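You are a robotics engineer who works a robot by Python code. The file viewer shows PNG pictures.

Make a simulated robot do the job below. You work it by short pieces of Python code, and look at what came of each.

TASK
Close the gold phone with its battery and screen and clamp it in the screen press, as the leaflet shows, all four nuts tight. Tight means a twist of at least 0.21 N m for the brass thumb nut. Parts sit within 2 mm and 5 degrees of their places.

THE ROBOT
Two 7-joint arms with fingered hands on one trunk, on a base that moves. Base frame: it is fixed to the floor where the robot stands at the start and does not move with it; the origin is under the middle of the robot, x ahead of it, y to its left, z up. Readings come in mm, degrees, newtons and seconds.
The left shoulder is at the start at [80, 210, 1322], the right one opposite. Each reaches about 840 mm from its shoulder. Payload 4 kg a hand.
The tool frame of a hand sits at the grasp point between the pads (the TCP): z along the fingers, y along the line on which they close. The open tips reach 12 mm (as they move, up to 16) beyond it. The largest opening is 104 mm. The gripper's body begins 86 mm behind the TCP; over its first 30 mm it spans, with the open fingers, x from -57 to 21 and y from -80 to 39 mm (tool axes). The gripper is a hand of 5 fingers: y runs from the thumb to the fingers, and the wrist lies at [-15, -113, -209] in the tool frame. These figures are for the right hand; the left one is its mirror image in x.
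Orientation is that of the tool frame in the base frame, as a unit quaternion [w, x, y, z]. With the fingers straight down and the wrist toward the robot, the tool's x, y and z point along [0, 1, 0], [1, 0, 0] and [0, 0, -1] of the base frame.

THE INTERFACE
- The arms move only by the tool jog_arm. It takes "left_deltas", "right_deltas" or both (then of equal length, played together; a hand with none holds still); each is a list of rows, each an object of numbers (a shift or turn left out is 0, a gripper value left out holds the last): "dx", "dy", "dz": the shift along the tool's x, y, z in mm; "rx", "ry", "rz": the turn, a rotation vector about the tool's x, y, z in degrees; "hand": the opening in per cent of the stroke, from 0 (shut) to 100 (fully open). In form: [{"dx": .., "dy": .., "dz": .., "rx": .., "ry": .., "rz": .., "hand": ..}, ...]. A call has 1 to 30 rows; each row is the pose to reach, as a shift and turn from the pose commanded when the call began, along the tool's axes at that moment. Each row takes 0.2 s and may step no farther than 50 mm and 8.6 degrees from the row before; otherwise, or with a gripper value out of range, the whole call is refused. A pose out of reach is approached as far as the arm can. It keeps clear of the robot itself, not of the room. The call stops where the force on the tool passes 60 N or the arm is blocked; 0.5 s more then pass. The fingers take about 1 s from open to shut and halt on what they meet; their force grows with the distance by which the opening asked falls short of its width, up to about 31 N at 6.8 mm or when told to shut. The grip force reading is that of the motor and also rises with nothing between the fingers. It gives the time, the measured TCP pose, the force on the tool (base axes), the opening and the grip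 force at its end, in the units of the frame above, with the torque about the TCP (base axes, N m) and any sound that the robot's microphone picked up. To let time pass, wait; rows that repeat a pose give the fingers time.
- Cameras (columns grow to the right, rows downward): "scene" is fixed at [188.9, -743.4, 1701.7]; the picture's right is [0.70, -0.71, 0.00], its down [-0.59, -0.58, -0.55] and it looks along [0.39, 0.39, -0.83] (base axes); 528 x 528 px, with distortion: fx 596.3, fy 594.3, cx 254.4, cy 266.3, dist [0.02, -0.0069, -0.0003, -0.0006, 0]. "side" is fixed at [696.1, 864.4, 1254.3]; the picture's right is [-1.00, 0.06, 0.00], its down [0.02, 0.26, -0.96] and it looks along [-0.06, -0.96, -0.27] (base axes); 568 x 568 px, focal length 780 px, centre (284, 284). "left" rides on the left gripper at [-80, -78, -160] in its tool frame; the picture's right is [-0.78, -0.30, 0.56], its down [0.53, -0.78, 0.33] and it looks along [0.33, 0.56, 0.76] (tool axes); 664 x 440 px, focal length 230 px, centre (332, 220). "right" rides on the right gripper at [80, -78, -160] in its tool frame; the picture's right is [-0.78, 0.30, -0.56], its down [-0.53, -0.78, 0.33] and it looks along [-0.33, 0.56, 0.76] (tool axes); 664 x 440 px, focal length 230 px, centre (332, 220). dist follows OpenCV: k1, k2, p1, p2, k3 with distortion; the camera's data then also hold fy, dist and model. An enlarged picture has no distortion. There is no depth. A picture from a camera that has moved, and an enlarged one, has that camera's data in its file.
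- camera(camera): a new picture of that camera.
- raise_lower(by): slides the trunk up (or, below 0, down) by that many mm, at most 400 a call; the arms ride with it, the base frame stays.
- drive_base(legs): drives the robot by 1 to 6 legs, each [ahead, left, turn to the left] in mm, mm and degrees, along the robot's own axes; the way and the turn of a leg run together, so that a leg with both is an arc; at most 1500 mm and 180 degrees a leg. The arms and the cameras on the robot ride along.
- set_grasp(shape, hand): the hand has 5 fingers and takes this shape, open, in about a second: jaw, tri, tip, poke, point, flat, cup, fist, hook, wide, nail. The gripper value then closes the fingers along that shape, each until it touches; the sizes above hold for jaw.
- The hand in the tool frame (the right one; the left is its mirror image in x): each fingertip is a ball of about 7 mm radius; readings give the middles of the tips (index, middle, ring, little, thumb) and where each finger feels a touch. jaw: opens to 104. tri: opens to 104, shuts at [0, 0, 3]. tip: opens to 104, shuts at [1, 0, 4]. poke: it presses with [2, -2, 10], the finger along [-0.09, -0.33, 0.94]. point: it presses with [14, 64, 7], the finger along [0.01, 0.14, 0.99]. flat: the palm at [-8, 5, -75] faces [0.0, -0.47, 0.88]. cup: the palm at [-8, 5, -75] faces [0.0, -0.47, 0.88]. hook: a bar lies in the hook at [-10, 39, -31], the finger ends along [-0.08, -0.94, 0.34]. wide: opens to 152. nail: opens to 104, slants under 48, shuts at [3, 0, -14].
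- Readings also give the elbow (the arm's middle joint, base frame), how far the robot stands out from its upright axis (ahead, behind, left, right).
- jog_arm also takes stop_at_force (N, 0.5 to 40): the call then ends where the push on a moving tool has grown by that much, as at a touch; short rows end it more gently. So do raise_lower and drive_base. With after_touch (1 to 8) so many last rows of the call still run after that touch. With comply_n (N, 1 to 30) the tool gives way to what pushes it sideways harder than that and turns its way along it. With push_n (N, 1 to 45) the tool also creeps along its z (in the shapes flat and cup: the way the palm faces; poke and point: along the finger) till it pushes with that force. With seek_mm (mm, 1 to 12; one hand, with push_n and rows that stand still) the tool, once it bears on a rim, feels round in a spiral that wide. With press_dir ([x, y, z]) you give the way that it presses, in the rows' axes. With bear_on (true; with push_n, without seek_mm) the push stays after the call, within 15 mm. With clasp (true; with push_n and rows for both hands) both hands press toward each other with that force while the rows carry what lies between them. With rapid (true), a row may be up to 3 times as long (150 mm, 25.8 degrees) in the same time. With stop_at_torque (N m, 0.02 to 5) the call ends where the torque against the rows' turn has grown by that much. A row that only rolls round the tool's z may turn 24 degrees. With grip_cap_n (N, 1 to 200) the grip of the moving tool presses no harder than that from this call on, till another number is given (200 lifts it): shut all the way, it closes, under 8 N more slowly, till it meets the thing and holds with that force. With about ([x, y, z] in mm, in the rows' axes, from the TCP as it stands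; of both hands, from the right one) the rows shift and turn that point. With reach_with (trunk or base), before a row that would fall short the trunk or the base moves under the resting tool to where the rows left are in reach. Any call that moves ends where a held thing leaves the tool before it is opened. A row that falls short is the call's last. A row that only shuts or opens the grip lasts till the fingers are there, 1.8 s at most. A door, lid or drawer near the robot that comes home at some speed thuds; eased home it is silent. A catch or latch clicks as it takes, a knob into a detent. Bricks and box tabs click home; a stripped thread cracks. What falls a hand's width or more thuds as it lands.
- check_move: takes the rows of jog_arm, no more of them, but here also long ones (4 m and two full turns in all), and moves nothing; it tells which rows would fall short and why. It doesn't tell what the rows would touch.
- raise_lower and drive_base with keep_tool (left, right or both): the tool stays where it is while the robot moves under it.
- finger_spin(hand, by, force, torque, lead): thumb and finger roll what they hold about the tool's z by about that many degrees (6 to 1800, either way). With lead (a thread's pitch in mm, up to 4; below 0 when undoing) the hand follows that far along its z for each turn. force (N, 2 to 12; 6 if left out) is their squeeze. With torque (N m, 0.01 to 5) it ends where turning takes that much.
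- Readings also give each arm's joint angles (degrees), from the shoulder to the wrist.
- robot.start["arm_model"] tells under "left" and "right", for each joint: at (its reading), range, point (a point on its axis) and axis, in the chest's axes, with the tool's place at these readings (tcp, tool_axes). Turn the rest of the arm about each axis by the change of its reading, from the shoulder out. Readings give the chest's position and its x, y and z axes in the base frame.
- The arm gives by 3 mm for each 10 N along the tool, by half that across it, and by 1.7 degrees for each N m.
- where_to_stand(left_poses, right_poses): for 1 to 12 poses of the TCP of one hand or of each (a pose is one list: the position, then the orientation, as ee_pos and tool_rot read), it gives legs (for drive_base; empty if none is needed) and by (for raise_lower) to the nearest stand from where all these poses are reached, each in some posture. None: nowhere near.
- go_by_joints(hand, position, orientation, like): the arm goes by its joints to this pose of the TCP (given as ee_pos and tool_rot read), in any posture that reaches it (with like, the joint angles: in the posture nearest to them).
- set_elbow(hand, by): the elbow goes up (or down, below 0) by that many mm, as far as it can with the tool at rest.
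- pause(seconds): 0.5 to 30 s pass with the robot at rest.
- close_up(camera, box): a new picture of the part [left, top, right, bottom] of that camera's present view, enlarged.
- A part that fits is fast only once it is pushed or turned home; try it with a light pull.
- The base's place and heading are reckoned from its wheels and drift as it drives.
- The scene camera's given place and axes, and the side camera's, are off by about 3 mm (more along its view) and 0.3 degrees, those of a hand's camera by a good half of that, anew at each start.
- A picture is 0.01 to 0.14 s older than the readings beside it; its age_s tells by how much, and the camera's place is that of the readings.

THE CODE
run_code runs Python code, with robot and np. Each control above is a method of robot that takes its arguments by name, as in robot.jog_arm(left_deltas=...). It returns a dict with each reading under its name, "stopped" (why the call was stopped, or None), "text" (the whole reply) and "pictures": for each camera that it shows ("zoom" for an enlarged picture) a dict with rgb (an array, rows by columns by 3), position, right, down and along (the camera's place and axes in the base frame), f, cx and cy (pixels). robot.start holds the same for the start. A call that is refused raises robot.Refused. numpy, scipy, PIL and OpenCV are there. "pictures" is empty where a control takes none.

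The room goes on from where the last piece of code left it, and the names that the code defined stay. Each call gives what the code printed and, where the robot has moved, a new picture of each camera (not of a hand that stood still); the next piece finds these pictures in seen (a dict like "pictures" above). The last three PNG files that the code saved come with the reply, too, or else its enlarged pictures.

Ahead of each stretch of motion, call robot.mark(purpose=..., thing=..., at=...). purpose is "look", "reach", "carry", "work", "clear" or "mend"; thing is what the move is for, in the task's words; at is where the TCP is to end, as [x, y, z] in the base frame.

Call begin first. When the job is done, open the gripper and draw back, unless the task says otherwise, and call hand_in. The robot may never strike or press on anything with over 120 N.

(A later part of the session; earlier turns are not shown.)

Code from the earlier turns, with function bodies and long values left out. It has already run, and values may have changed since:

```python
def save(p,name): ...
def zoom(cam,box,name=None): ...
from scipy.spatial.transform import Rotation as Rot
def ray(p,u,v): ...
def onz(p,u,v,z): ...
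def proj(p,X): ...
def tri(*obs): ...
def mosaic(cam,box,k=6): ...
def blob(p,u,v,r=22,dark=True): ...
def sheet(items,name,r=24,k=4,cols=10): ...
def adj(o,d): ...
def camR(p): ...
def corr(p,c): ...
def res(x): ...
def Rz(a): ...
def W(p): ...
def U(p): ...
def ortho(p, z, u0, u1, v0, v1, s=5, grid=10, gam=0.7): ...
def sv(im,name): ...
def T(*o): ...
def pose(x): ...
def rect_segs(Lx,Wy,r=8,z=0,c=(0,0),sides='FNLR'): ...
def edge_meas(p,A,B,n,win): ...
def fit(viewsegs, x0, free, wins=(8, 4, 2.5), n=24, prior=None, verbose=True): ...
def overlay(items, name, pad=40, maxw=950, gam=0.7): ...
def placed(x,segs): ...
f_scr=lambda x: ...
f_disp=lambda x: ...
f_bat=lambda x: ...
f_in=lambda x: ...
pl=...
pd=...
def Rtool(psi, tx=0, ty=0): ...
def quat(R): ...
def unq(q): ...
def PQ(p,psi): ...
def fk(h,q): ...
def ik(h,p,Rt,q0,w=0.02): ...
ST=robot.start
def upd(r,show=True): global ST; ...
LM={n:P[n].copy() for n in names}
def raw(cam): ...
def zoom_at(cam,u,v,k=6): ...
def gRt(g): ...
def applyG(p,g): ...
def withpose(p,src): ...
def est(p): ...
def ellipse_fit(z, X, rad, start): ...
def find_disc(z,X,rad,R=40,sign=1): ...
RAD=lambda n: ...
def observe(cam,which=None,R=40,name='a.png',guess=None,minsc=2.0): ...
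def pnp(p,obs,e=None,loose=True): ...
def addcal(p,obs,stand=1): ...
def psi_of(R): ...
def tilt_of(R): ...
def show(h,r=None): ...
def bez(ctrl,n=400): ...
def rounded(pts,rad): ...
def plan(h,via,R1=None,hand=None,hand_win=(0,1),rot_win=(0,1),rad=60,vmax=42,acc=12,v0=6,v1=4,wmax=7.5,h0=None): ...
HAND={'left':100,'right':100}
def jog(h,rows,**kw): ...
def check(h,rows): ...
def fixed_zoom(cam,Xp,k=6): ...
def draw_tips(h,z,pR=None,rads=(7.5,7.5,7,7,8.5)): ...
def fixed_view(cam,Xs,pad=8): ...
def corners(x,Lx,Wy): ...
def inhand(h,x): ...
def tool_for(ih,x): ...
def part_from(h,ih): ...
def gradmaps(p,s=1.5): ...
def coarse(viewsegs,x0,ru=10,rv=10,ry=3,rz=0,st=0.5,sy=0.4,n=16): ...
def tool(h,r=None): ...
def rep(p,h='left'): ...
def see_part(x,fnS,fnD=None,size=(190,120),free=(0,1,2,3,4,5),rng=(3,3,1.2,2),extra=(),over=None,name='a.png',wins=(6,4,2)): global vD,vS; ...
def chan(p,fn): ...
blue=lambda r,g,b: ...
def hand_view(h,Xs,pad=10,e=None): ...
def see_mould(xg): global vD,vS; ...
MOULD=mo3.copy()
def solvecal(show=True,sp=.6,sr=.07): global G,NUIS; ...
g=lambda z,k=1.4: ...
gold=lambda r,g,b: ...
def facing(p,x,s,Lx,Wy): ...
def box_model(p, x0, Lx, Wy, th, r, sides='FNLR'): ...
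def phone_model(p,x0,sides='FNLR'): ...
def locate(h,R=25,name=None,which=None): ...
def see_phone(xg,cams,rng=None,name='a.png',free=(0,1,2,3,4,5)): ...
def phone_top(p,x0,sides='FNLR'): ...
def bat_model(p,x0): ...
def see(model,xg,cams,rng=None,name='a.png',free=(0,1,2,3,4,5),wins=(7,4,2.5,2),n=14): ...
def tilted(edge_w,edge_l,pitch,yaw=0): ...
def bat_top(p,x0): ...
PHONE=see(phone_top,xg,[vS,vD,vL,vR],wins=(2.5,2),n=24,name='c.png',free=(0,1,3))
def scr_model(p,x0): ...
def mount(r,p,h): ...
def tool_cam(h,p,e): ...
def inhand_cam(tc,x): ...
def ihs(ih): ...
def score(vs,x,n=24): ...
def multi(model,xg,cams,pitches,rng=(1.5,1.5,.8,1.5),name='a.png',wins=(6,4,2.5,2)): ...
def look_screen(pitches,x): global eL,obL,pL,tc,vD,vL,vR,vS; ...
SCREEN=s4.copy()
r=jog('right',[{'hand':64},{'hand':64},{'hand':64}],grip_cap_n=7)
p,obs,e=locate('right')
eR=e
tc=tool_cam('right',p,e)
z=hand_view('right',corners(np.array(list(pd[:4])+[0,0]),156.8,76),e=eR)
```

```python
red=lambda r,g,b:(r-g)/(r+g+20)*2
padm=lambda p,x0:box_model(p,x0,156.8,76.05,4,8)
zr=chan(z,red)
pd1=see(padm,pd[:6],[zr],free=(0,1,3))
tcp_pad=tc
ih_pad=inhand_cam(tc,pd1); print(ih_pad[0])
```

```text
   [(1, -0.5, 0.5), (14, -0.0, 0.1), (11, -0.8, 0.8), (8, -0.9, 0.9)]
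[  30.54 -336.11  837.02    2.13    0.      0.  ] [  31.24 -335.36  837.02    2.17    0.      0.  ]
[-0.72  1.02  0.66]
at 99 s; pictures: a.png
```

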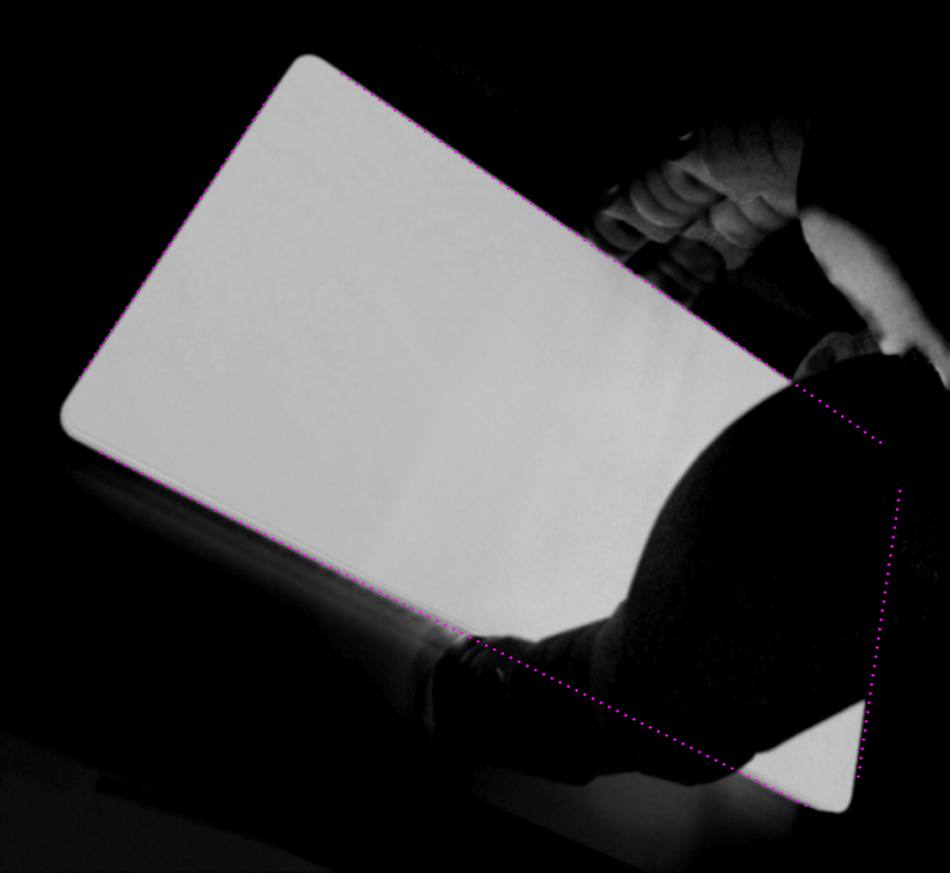

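```python
print(PHONE,SCREEN,MOULD)
p0,R0=tool('right')
dcam=tc[0]-p0; print('cam-read',dcam)
xt=np.array([0,-0.6,853.44,0,0,0.])
pt,Rt_=tool_for(ih_pad,xt); print(pt,psi_of(Rt_),tilt_of(Rt_))
ph=pt+[0,0,12]
via=[p0+[0,0,70],np.r_[ph[:2],910],ph]
rows=plan('right',via,Rt_,rot_win=(0.2,0.8),rad=45,vmax=36,acc=6,v0=3,v1=4)
check('right',rows)
```

```text
[  0.24  -0.88 848.32  -0.03  -0.08  -0.02 154.01  74.09   7.19   1.54   0.66] [ -0.39  -1.09 849.44   0.07  -0.02   0.01 150.18  69.77 132.19  66.15   0.13] [ -0.09   0.55 841.05  -0.05   0.01  -0.02 147.99  67.93]
cam-read [-1.67 -0.61  0.86]
[ -0.72  -1.63 854.09] 89.88381238525821 [-0.02  0.61]
17 every row is in reach
right fingertips at the last pose, as now bent (base frame): [[607.0, -320.0, 862.0], [624.0, -328.0, 862.0], [615.0, -382.0, 928.0], [624.0, -387.0, 934.0], [577.0, -403.0, 863.0]]
at 99 s; pictures: scene, side
```

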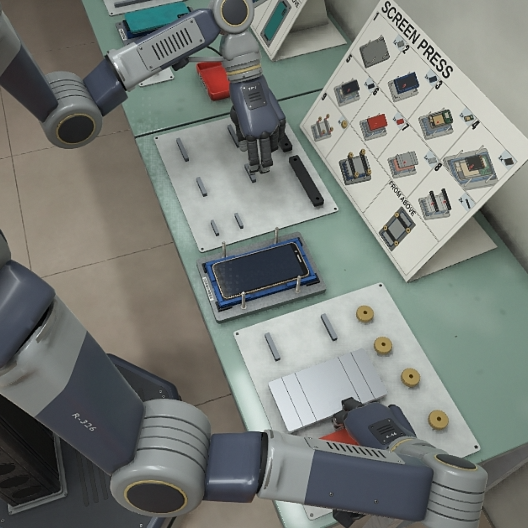

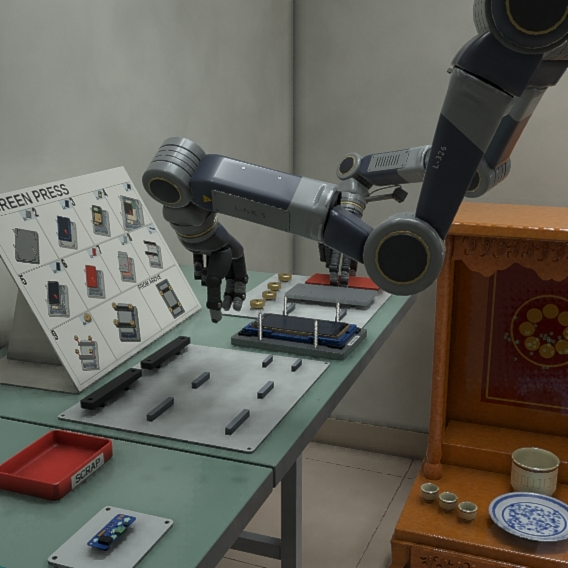

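```python
robot.mark(purpose='carry',thing='red pad',at=rep(pt,'right'))
r=jog('right',rows)
```

```text
right t 102.5 tcp [ -4.23  -1.35 865.31] psi 90.23 tilt [0.28 0.3 ] F [ 0.09  0.04 -0.8 ] T [-0.02 -0.02 -0.01] gap 72.5 grip 7.4 stop None
   tips [[9.7, 44.2, 4.0], [-9.2, 43.7, 3.6], [-24.8, -4.5, -66.0], [-37.0, -5.8, -70.1], [0.9, -42.9, 2.9]] q [11.3, 20.7, -34.4, 76.7, 46.3, -79.8, -70.4] {'right_touch': [[8.8, 39.2, 4.7], [-8.9, 39.5, 3.9], None, None, [-0.5, -37.0, 2.6]]}
    ["right joints allow a turn about the tool's z of: [240.0, -130.0]"]
at 103 s; pictures: scene, right, side
```

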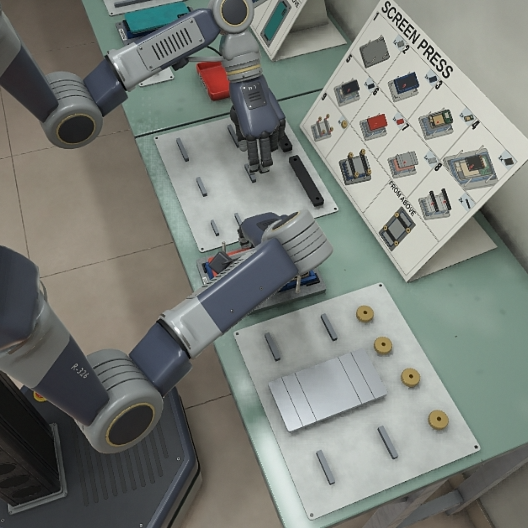

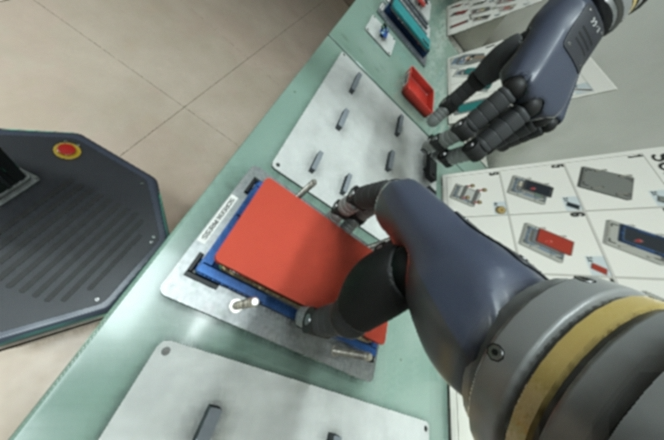

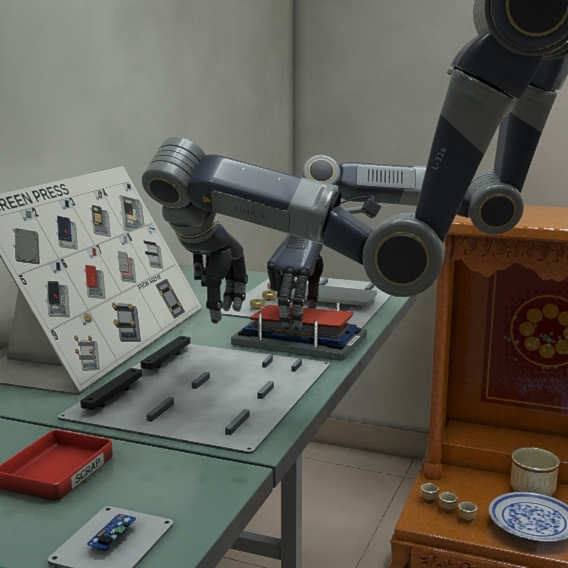

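```python
p,obs,eR=locate('right'); tc=tool_cam('right',p,eR); print(tc[0], psi_of(tc[1]), tilt_of(tc[1]))
pL,obs,eL=locate('left')
Ro=tc[1]@ih_pad[1]; ee=Rot.from_matrix(Ro).as_euler('ZYX',degrees=True); xg=np.r_[tc[0]+tc[1]@ih_pad[0],ee[0],ee[2],ee[1]]; print(xg)
cs=corners(xg,156.8,76)
vR=chan(hand_view('right',cs,e=eR),red); vL=chan(hand_view('left',cs,e=eL),red); vD=chan(fixed_view('side',cs),red)
x1=see(padm,xg,[vR,vL,vD])
```

```text
pnp right [ 1.37  0.2  -0.22 -0.01  0.06 -0.01] sd [0.11 0.07 0.06 0.01 0.02 0.02] {'B1a': 33.5, 'B1b': 0.1, 'FL': 24.7, 'FR': 0.4, 'NR': 0.2, 'TL_fl': 30.2, 'TL_nl': 0.0, 'TL_nr': 0.2, 'TR_fl': 0.3, 'TR_nl': 0.2}
[ -4.26  -1.86 866.25] 90.22056331799755 [0.3  0.44]
pnp left [ 0.68 -0.03  0.34 -0.05  0.04 -0.03] sd [0.16 0.13 0.08 0.02 0.03 0.02] {'B1b': 0.2, 'B2a': 0.2, 'FL': 0.1, 'N1': 0.2, 'N2': 0.1, 'N3': 0.1, 'N4': 0.1, 'NL': 0.1, 'NR': 15.4, 'TL_nr': 0.3, 'TR_fl': 29.8, 'TR_fr': 0.1, 'TR_nr': 0.2}
[ -3.54  -0.83 865.6    0.33  -0.17  -0.32]
   [(1, 1.7, 1.7), (14, 0.4, 0.4), (11, 0.0, 0.2), (6, 0.2, 0.3), (13, 0.2, 0.4), (10, -0.2, 0.3), (11, -0.2, 0.3), (9, -0.4, 0.5), (14, 0.2, 0.3), (14, -1.3, 1.3), (8, 0.6, 0.6), (11, -0.1, 0.3)]
[ -3.54  -0.83 865.6    0.33  -0.17  -0.32] [ -3.19  -0.15 865.44   0.64  -0.9    1.72]
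at 103 s; pictures: a.png
```

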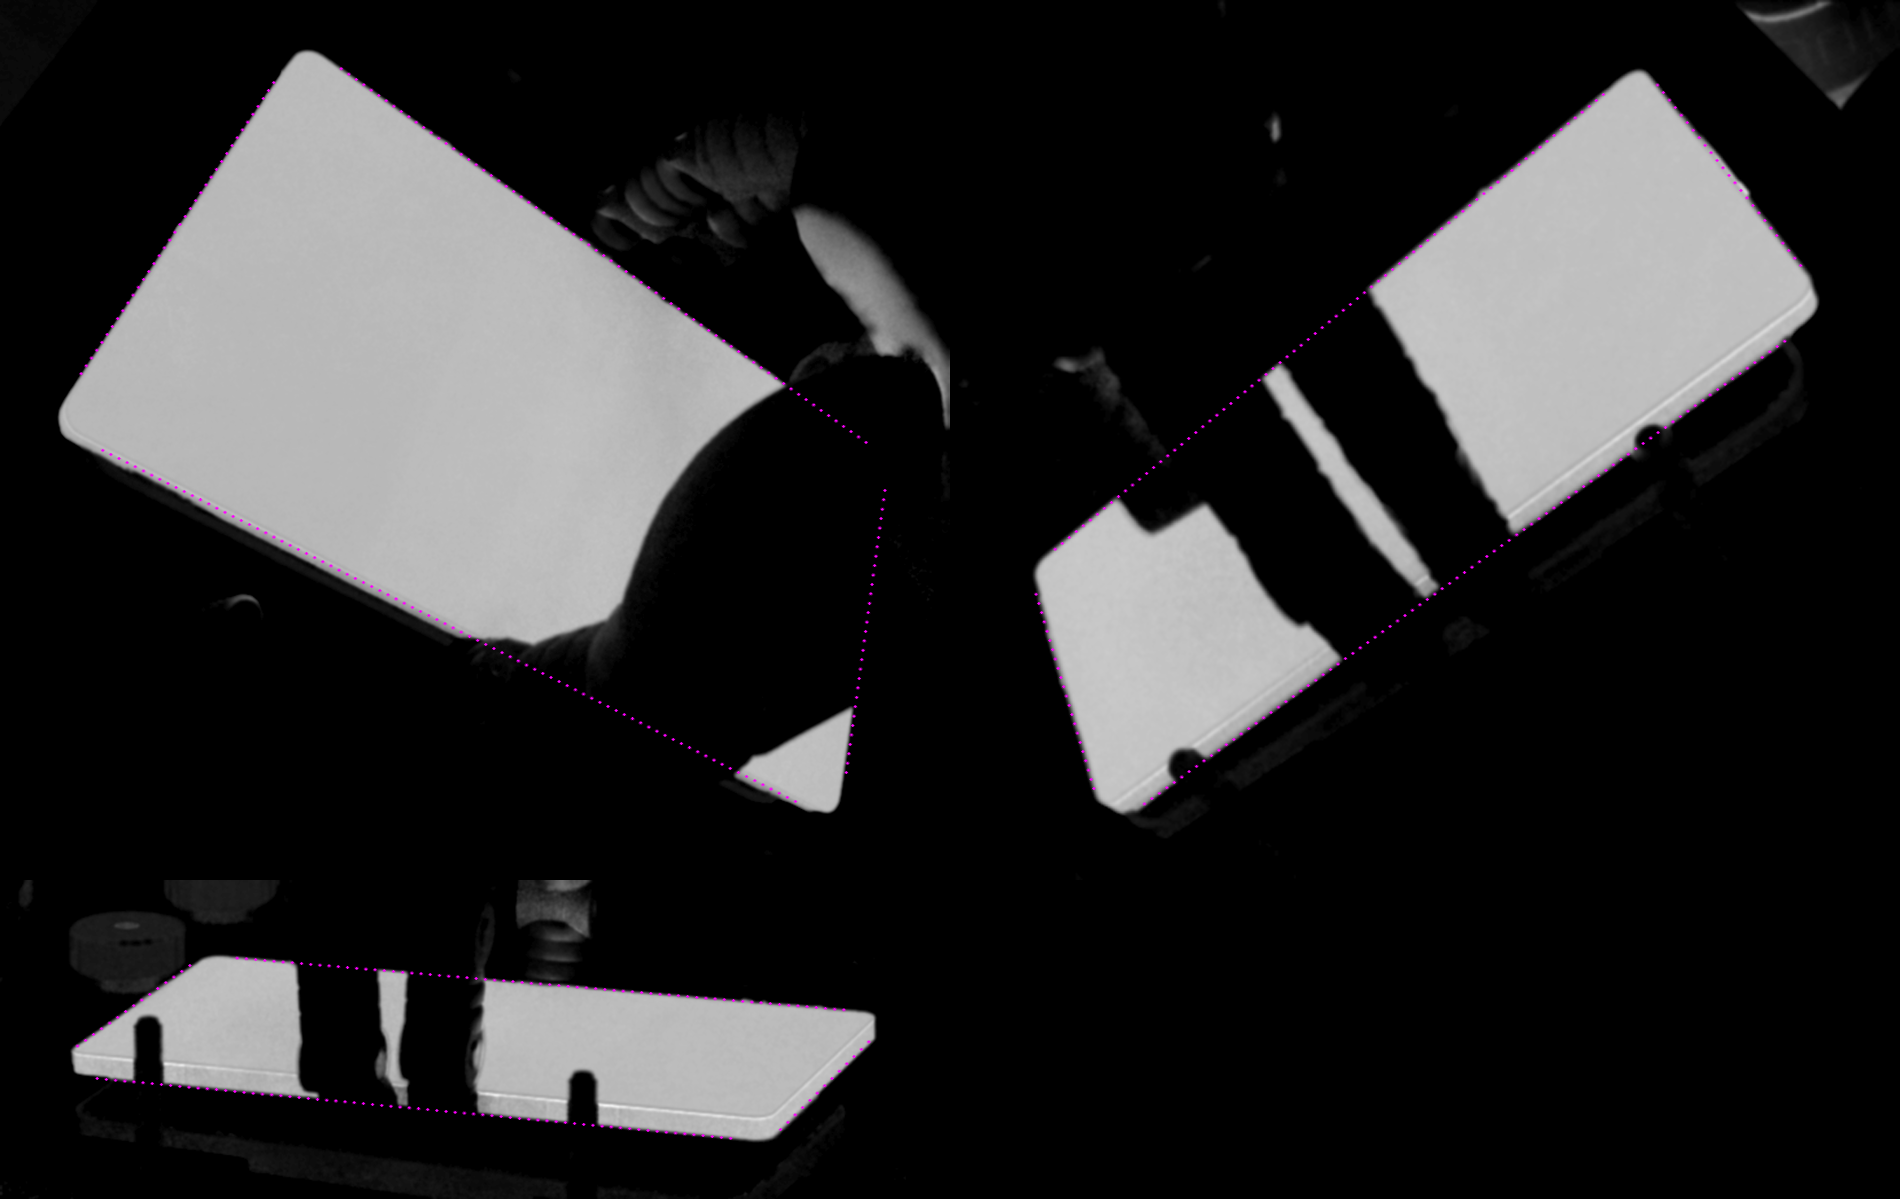

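```python
x1=multi(padm,xg,[vR,vL,vD],[-1,-0.3,0.5,1.2],wins=(9,6,4,2.5))
print(x1)
```

```text
-1 23.56 [ -3.19  -0.82 865.25   0.69  -0.72   1.62]
-0.3 23.56 [ -3.19  -0.82 865.26   0.69  -0.73   1.62]
0.5 23.43 [ -3.2   -0.31 865.42   0.59  -0.78   1.71]
1.2 23.43 [ -3.2   -0.31 865.43   0.56  -0.79   1.72]
   [(6, 1.4, 1.4), (24, 0.4, 0.4), 0, (12, -0.0, 0.3), (23, 0.1, 0.4), (16, -0.4, 0.4), (11, -1.7, 1.7), (15, 0.1, 0.3), (24, 0.0, 0.2), (24, -0.3, 0.3), (18, 0.1, 0.1), (18, -0.4, 0.4)]
[ -3.18  -1.02 865.2    0.71  -0.72   1.61]
at 103 s; pictures: a.png
```

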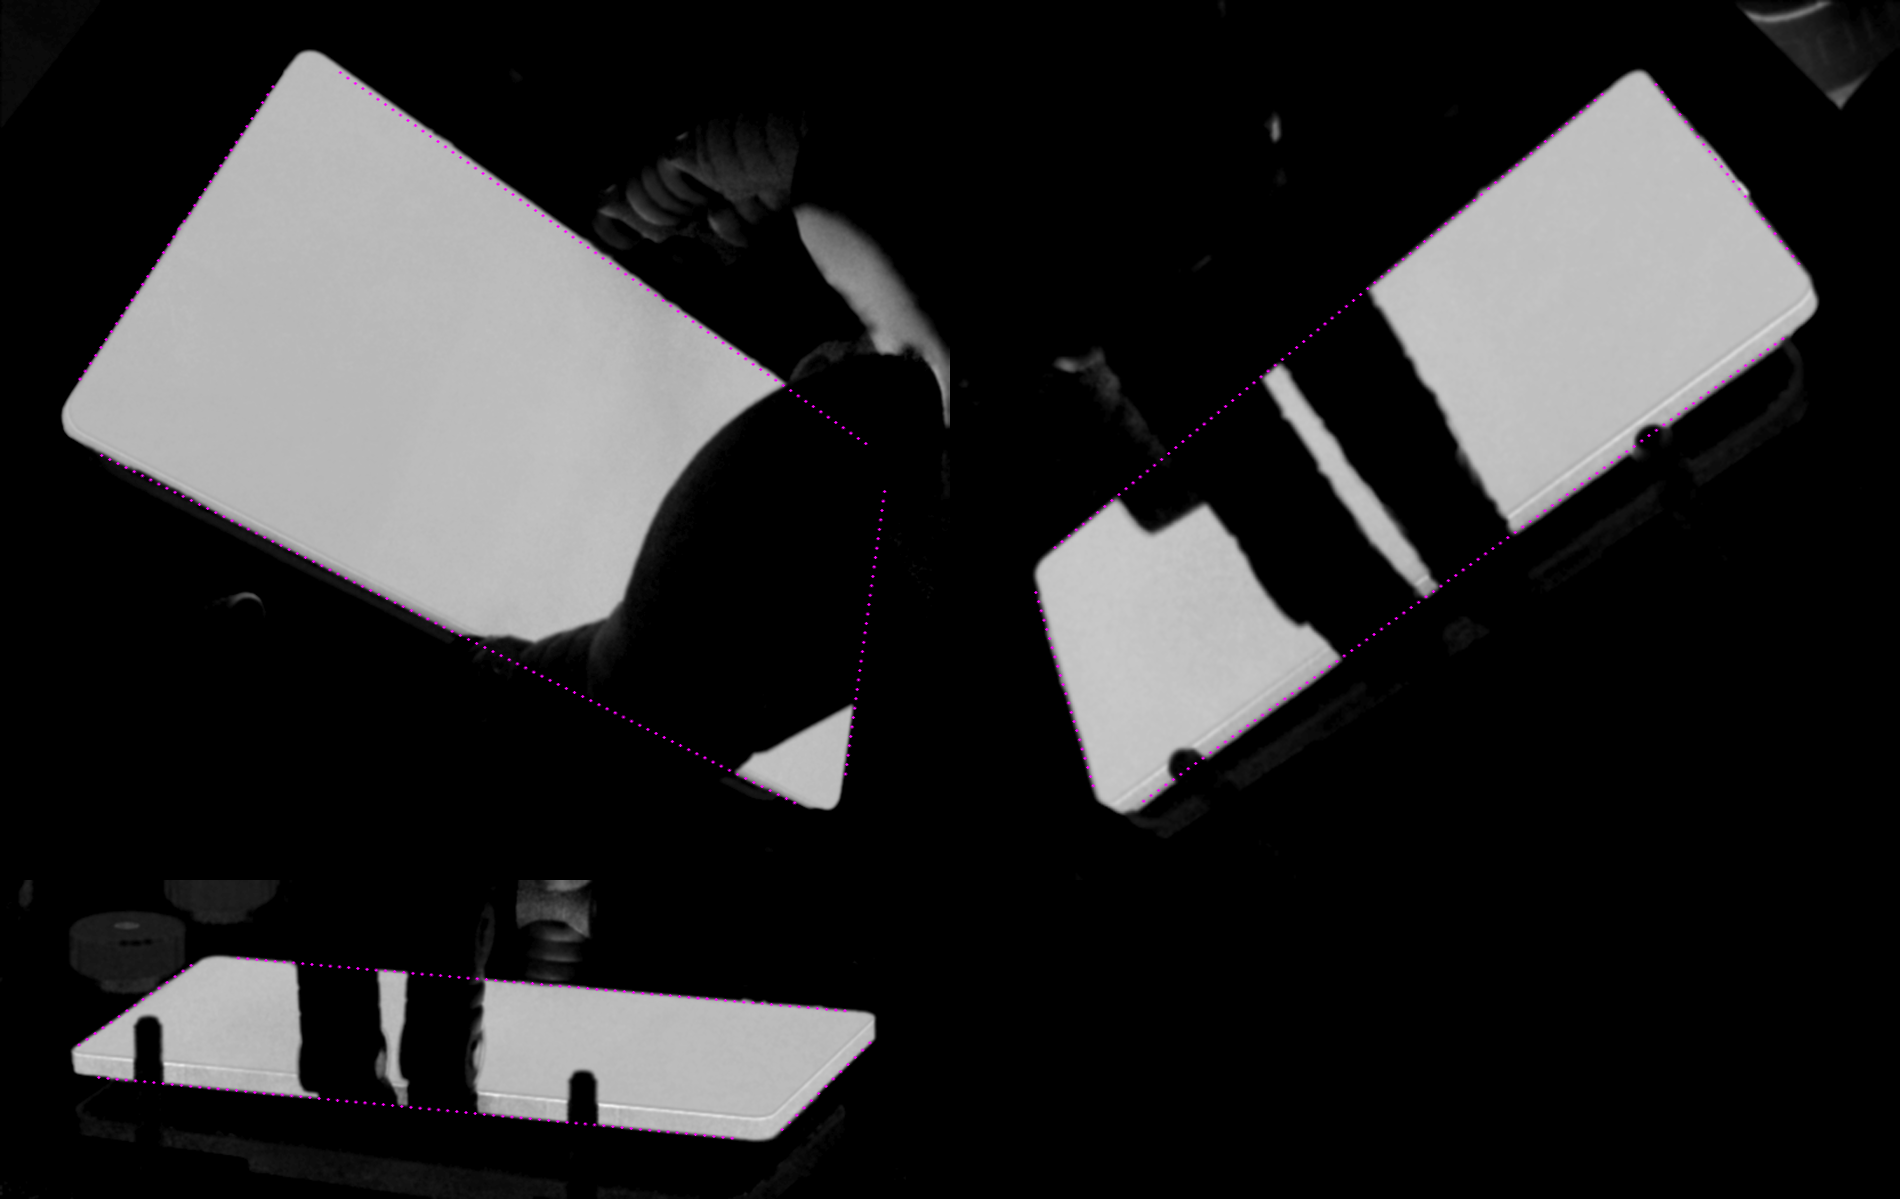

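```python
x1[1]=-0.6; x1[2]=865.3; x1[3]=0.62
ih=inhand('right',x1)
pt,Rt_=tool_for(ih,np.array([0,-0.6,853.7,0,0,0.]))
p0,R0=tool('right'); print(pt-p0,psi_of(Rt_),tilt_of(Rt_))
rows=plan('right',[pt+[0,0,7],pt],Rt_,rot_win=(0,0.55),rad=4,vmax=4,acc=2,v0=3,v1=1.5)
print(len(rows))
robot.mark(purpose='carry',thing='red pad',at=rep(pt,'right'))
r=jog('right',rows)
p,obs,eR=locate('right'); tc=tool_cam('right',p,eR); print(tc[0], psi_of(tc[1]), tilt_of(tc[1]))
xg=np.array([0,-0.6,853.6,0,0,0.]); cs=corners(xg,156.8,76)
red2=lambda r,g,b:(r-g)/(r+g+20)*1.2+0.15
padm=lambda p,x0:box_model(p,x0,157.2,76.6,4,8)
vR=chan(hand_view('right',cs,e=eR),red2); vL=chan(hand_view('left',cs,e=eL),red2); vD=chan(fixed_view('side',cs),red2)
x2=see(padm,xg,[vR,vL,vD],wins=(9,6,4,2.5))
```

```text
[  3.17   0.01 -11.64] 89.61719131323892 [1.89 1.01]
4
right t 103.6 tcp [ -0.02  -1.28 854.71] psi 89.42 tilt [2.06 1.29] F [-0.85 -0.31 -0.4 ] T [-0.02  0.01  0.  ] gap 72.0 grip 7.0 stop None
   tips [[9.7, 44.2, 4.0], [-9.2, 43.7, 3.6], [-24.8, -4.5, -66.0], [-37.0, -5.8, -70.1], [0.9, -42.9, 2.9]] q [11.6, 19.4, -34.0, 75.6, 46.3, -76.6, -72.7] {'right_touch': [[8.9, 39.2, 4.5], [-8.7, 39.2, 3.3], None, None, [-0.1, -36.4, 2.6]]}
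    ["right joints allow a turn about the tool's z of: [230.0, -130.0]"]
pnp right [-1.    0.84 -0.12  0.01 -0.01  0.  ] sd [0.09 0.06 0.05 0.01 0.02 0.01] {'B1a': 29.5, 'B1b': 0.0, 'B2a': 0.2, 'FR': 0.2, 'NR': 0.1, 'TL_fl': 16.0, 'TL_nl': 0.0, 'TL_nr': 0.1, 'TR_fl': 0.3, 'TR_nl': 0.1}
[ -0.15  -1.58 855.17] 89.39899610731712 [1.93 1.36]
   [(7, 0.4, 0.7), (14, 1.3, 1.3), (11, -0.3, 0.3), (9, 0.1, 0.3), (14, 0.2, 0.2), (14, -0.1, 0.2), (10, 0.5, 0.5), (9, -1.0, 1.0), (13, 0.1, 0.4), (14, -0.4, 0.4), (11, -1.4, 1.4), (12, -0.2, 0.5)]
[  0.   -0.6 853.6   0.    0.    0. ] [  0.54  -0.41 854.32  -0.66   0.36   0.14]
at 104 s; pictures: scene, right, side, a.png
```

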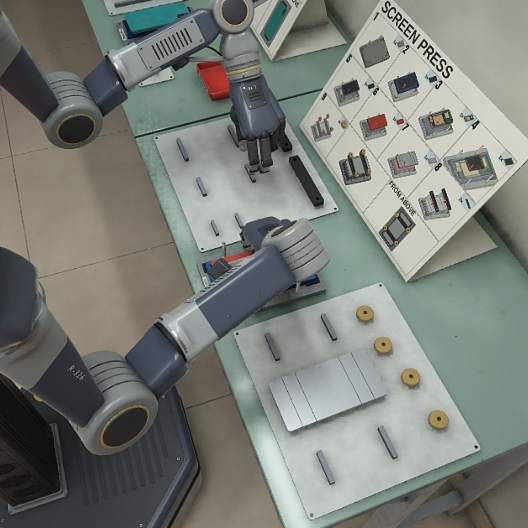

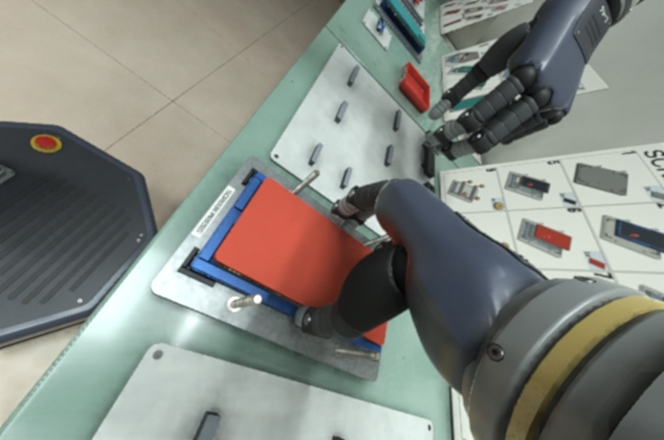

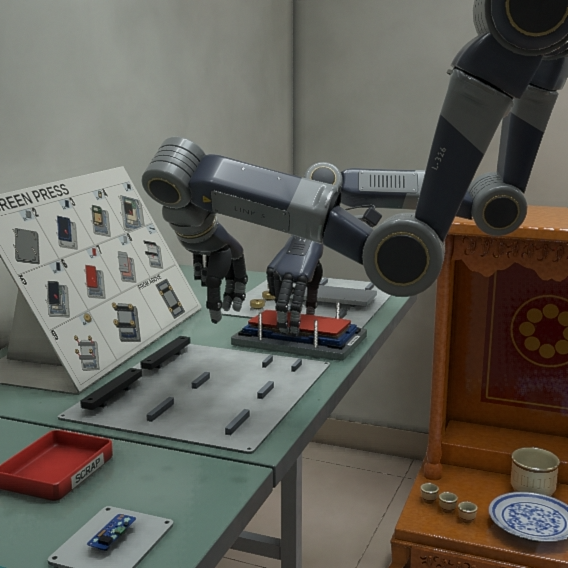

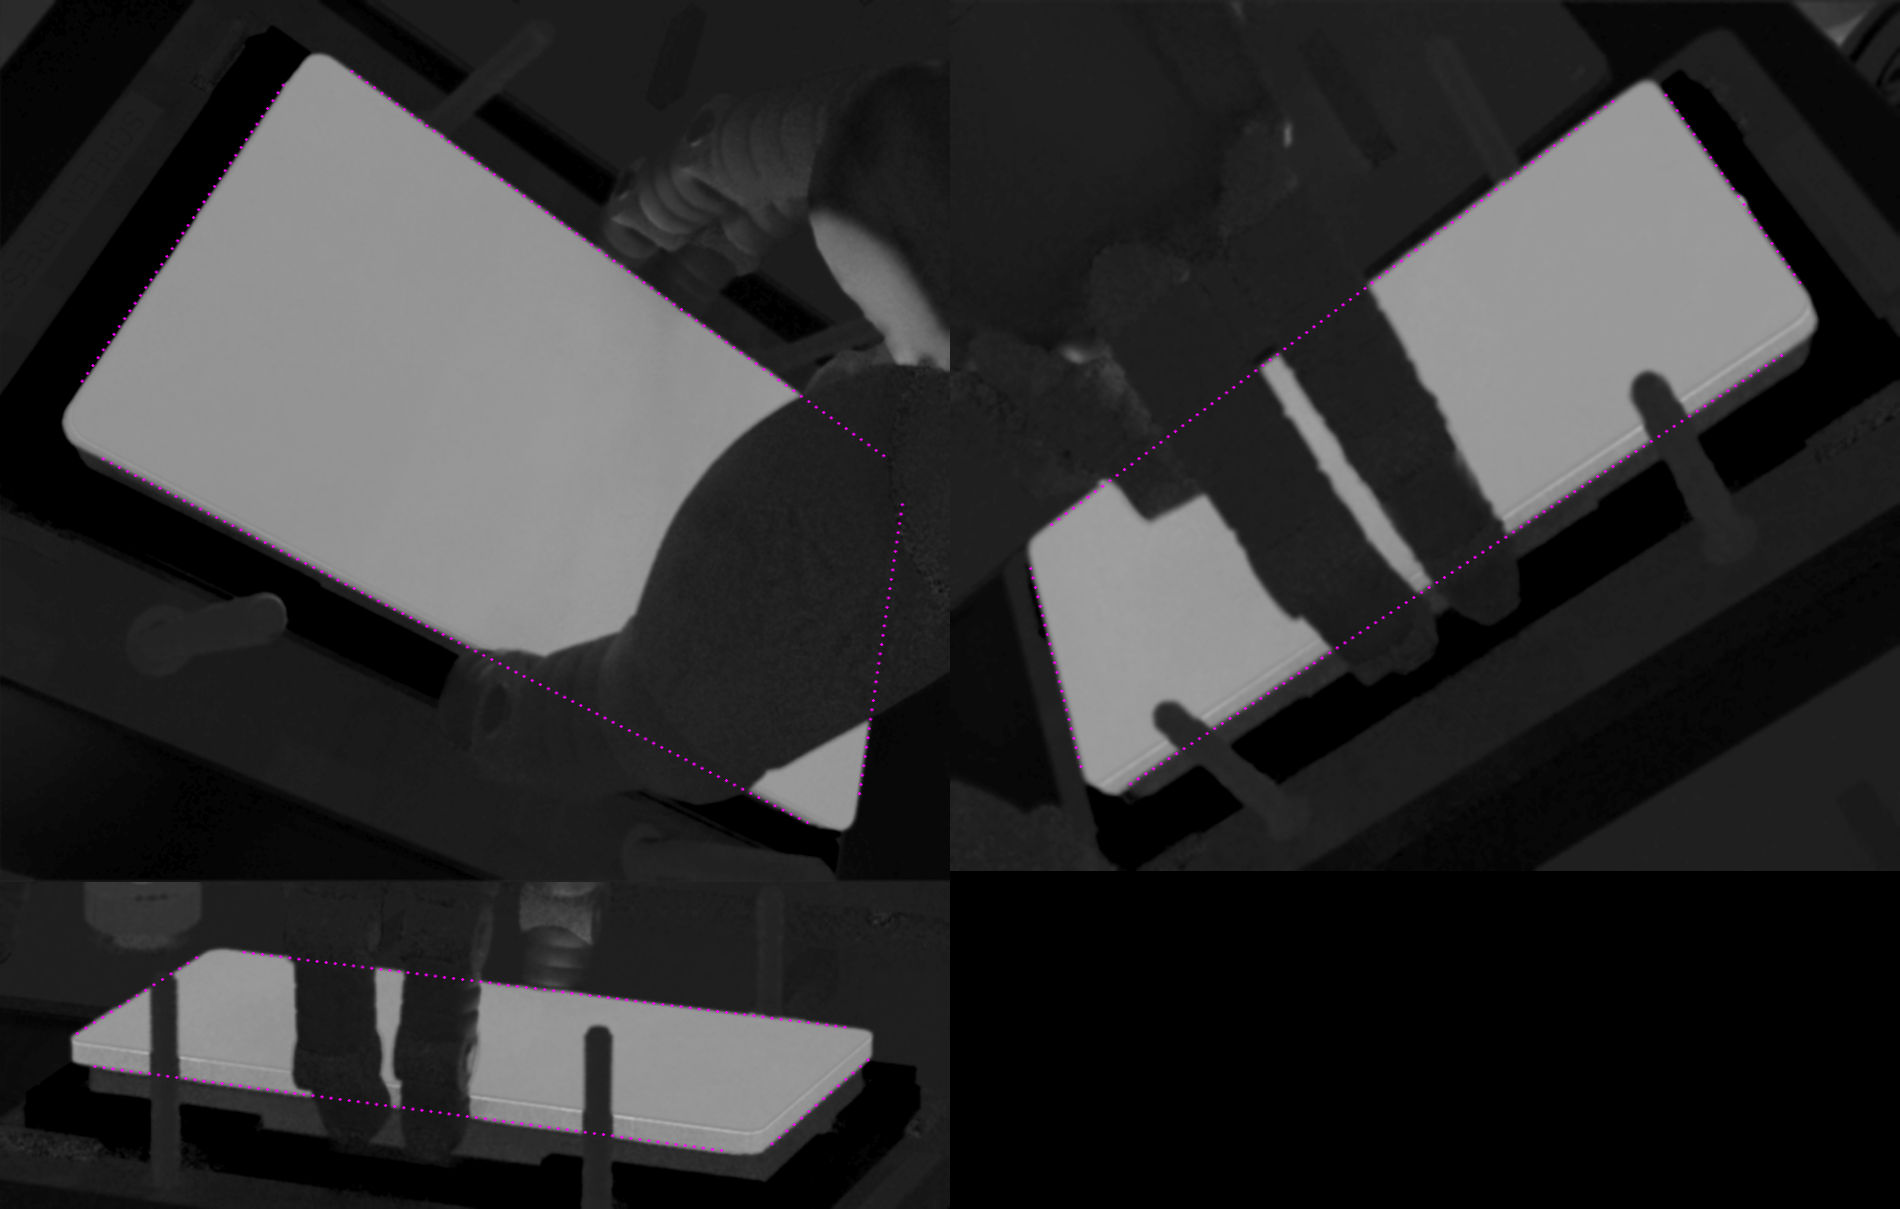

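```python
plm=lambda p,x0:box_model(p,x0,163.84,81.84,8,8)
cs=corners(pl,170,90)
vS=fixed_view('scene',cs); vL=hand_view('left',cs,e=eL); vD=fixed_view('side',cs)
def plm(p,x0):
    bm=box_model(p,x0,163.84,81.84,8,8)
    lines=[(np.array([a,-36,0.]),np.array([a,36,0.])) for a in ()]
    return lambda x:rect_segs(163.84,81.84,8)
pl1=see(plm,pl[:6],[vS,vL],free=(0,1,3))
```

```text
[(14, -0.0, 0.1), (14, 0.2, 0.2), (14, 0.1, 0.2), (14, 0.1, 0.1), (3, 1.4, 1.4), (14, -0.4, 0.4), (3, -0.6, 0.6), (6, -0.2, 0.2)]
[  27.12 -233.11  840.03    2.13    0.      0.  ] [  27.12 -232.59  840.03    2.37    0.      0.  ]
at 104 s; pictures: a.png
```

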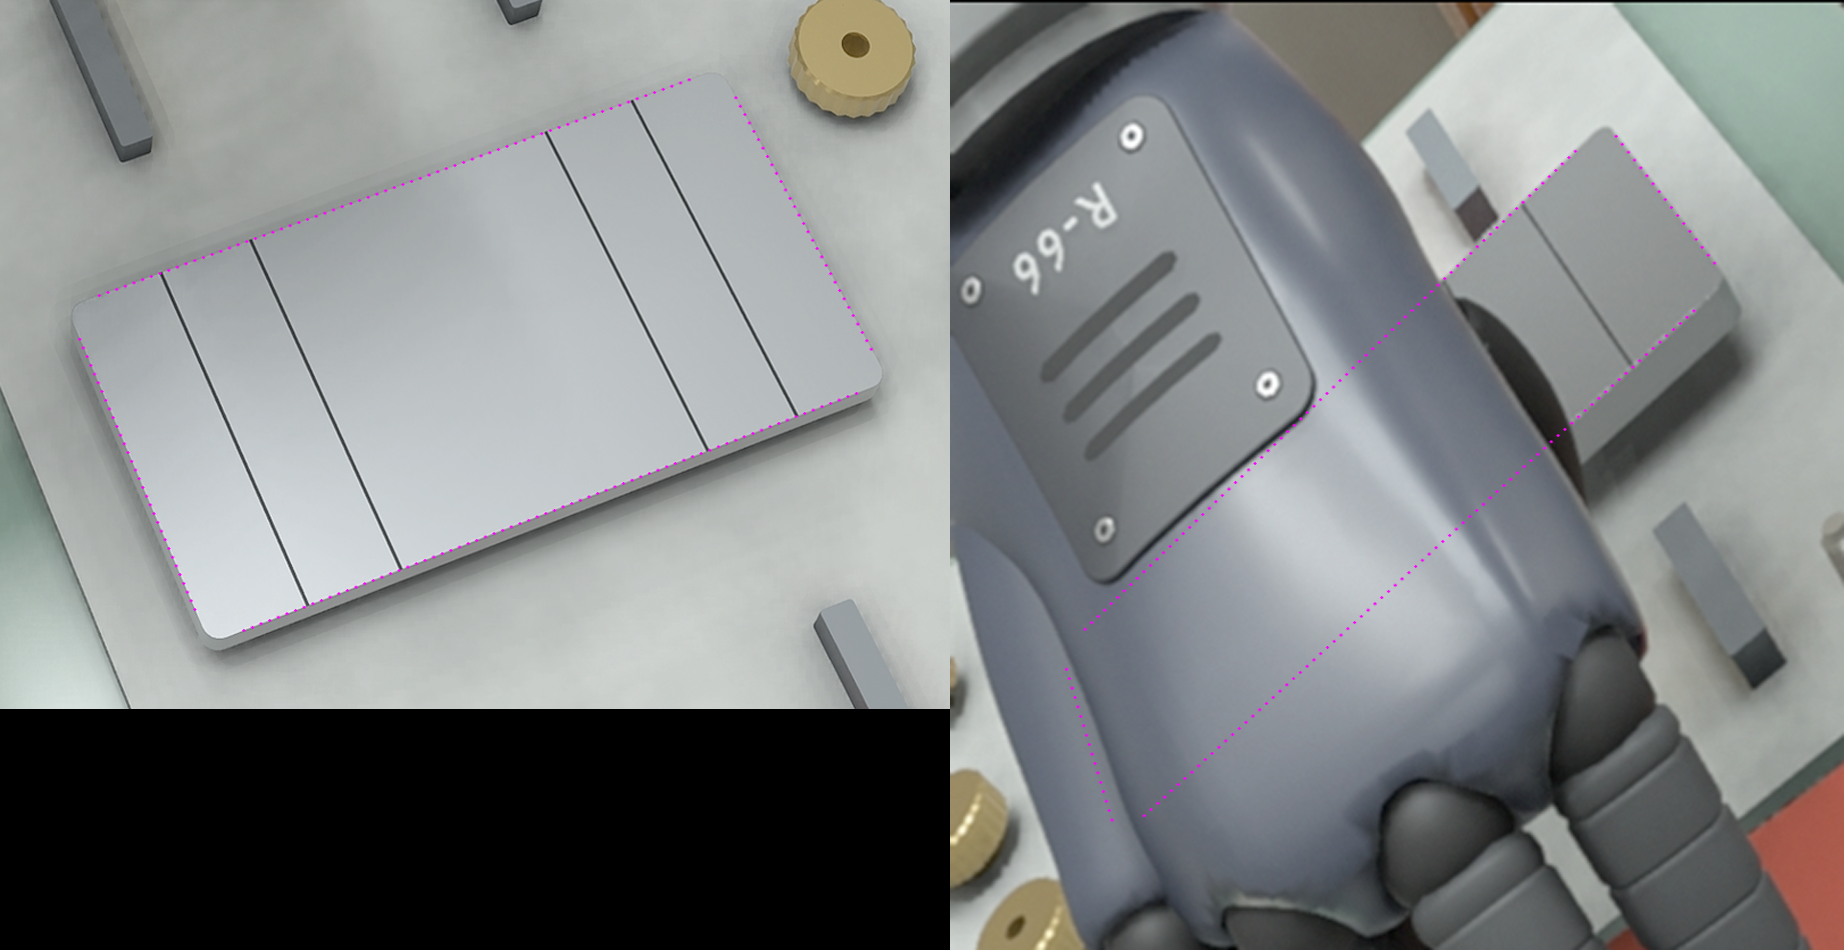

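```python
ih=inhand('right',x2)
pt,Rt_=tool_for(ih,np.array([0.1,-0.55,853.4,-0.15,0.1,0,]))
p0,R0=tool('right'); print(pt-p0,psi_of(Rt_),tilt_of(Rt_))
rows=plan('right',[pt],Rt_,vmax=1,acc=2,v0=1,v1=1)
rows=[rows[-1],dict(rows[-1])]
r=jog('right',rows)
```

```text
[-0.44 -0.15 -0.92] 89.93001616253312 [2.18 1.04]
right t 104.2 tcp [ -1.99  -1.81 855.31] psi 89.89 tilt [1.83 1.25] F [-0.05 -0.13  1.1 ] T [-0.04  0.03  0.03] gap 71.9 grip 7.2 stop None
   tips [[9.7, 44.2, 4.0], [-9.2, 43.7, 3.6], [-24.8, -4.5, -66.0], [-37.0, -5.8, -70.1], [0.9, -42.9, 2.9]] q [11.6, 19.5, -34.1, 75.4, 46.4, -76.8, -73.2] {'right_touch': [[8.8, 37.7, 4.6], [-9.4, 39.2, 3.3], None, None, [0.1, -36.9, 2.8]]}
    ["right joints allow a turn about the tool's z of: [230.0, -130.0]"]
at 104 s; pictures: scene, side
```

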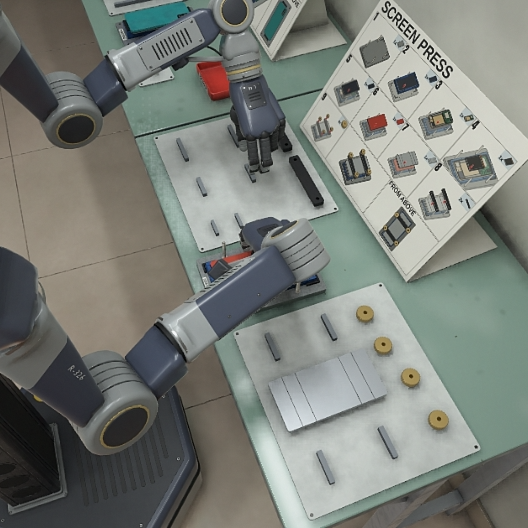

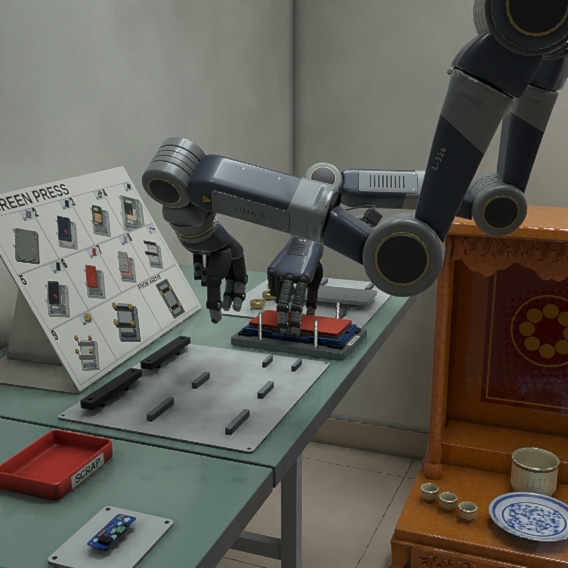

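```python
def meas_pad(cams=('right','left','side'),xg=np.array([0,-0.6,853.6,0,0,0.]),free=range(6)):
    cs=corners(xg,156.8,76); vs=[]
    for c in cams:
        v=hand_view(c,cs,e={'right':eR,'left':eL}[c]) if c in('left','right') else fixed_view(c,cs)
        vs.append(chan(v,red2))
    return see(padm,xg,vs,wins=(9,6,4,2.5),free=free)
p,obs,eR=locate('right'); tc=tool_cam('right',p,eR); print(tc[0], psi_of(tc[1]), tilt_of(tc[1]))
x3=meas_pad()
```

```text
pnp right [ 0.21 -0.12 -0.83  0.05  0.1   0.01] sd [0.09 0.06 0.05 0.01 0.02 0.02] {'B1a': 28.1, 'B1b': 0.0, 'B2a': 0.2, 'FR': 0.1, 'NR': 0.1, 'TL_fl': 13.1, 'TL_nl': 0.1, 'TL_nr': 0.2, 'TR_fl': 0.4, 'TR_nl': 0.2}
[ -1.23  -1.68 854.51] 89.90168735455086 [1.88 1.33]
   [(4, 1.0, 1.0), (14, 0.9, 0.9), (11, -0.5, 0.5), (8, -0.1, 0.4), (14, 0.3, 0.3), (14, -0.1, 0.2), (10, 0.4, 0.4), (9, -0.8, 0.8), (13, 0.3, 0.5), (14, -0.5, 0.5), (12, -0.3, 0.3), (12, -0.4, 0.4)]
[  0.   -0.6 853.6   0.    0.    0. ] [ -0.47  -0.5  853.96  -0.22  -0.16   0.09]
at 104 s; pictures: a.png
```

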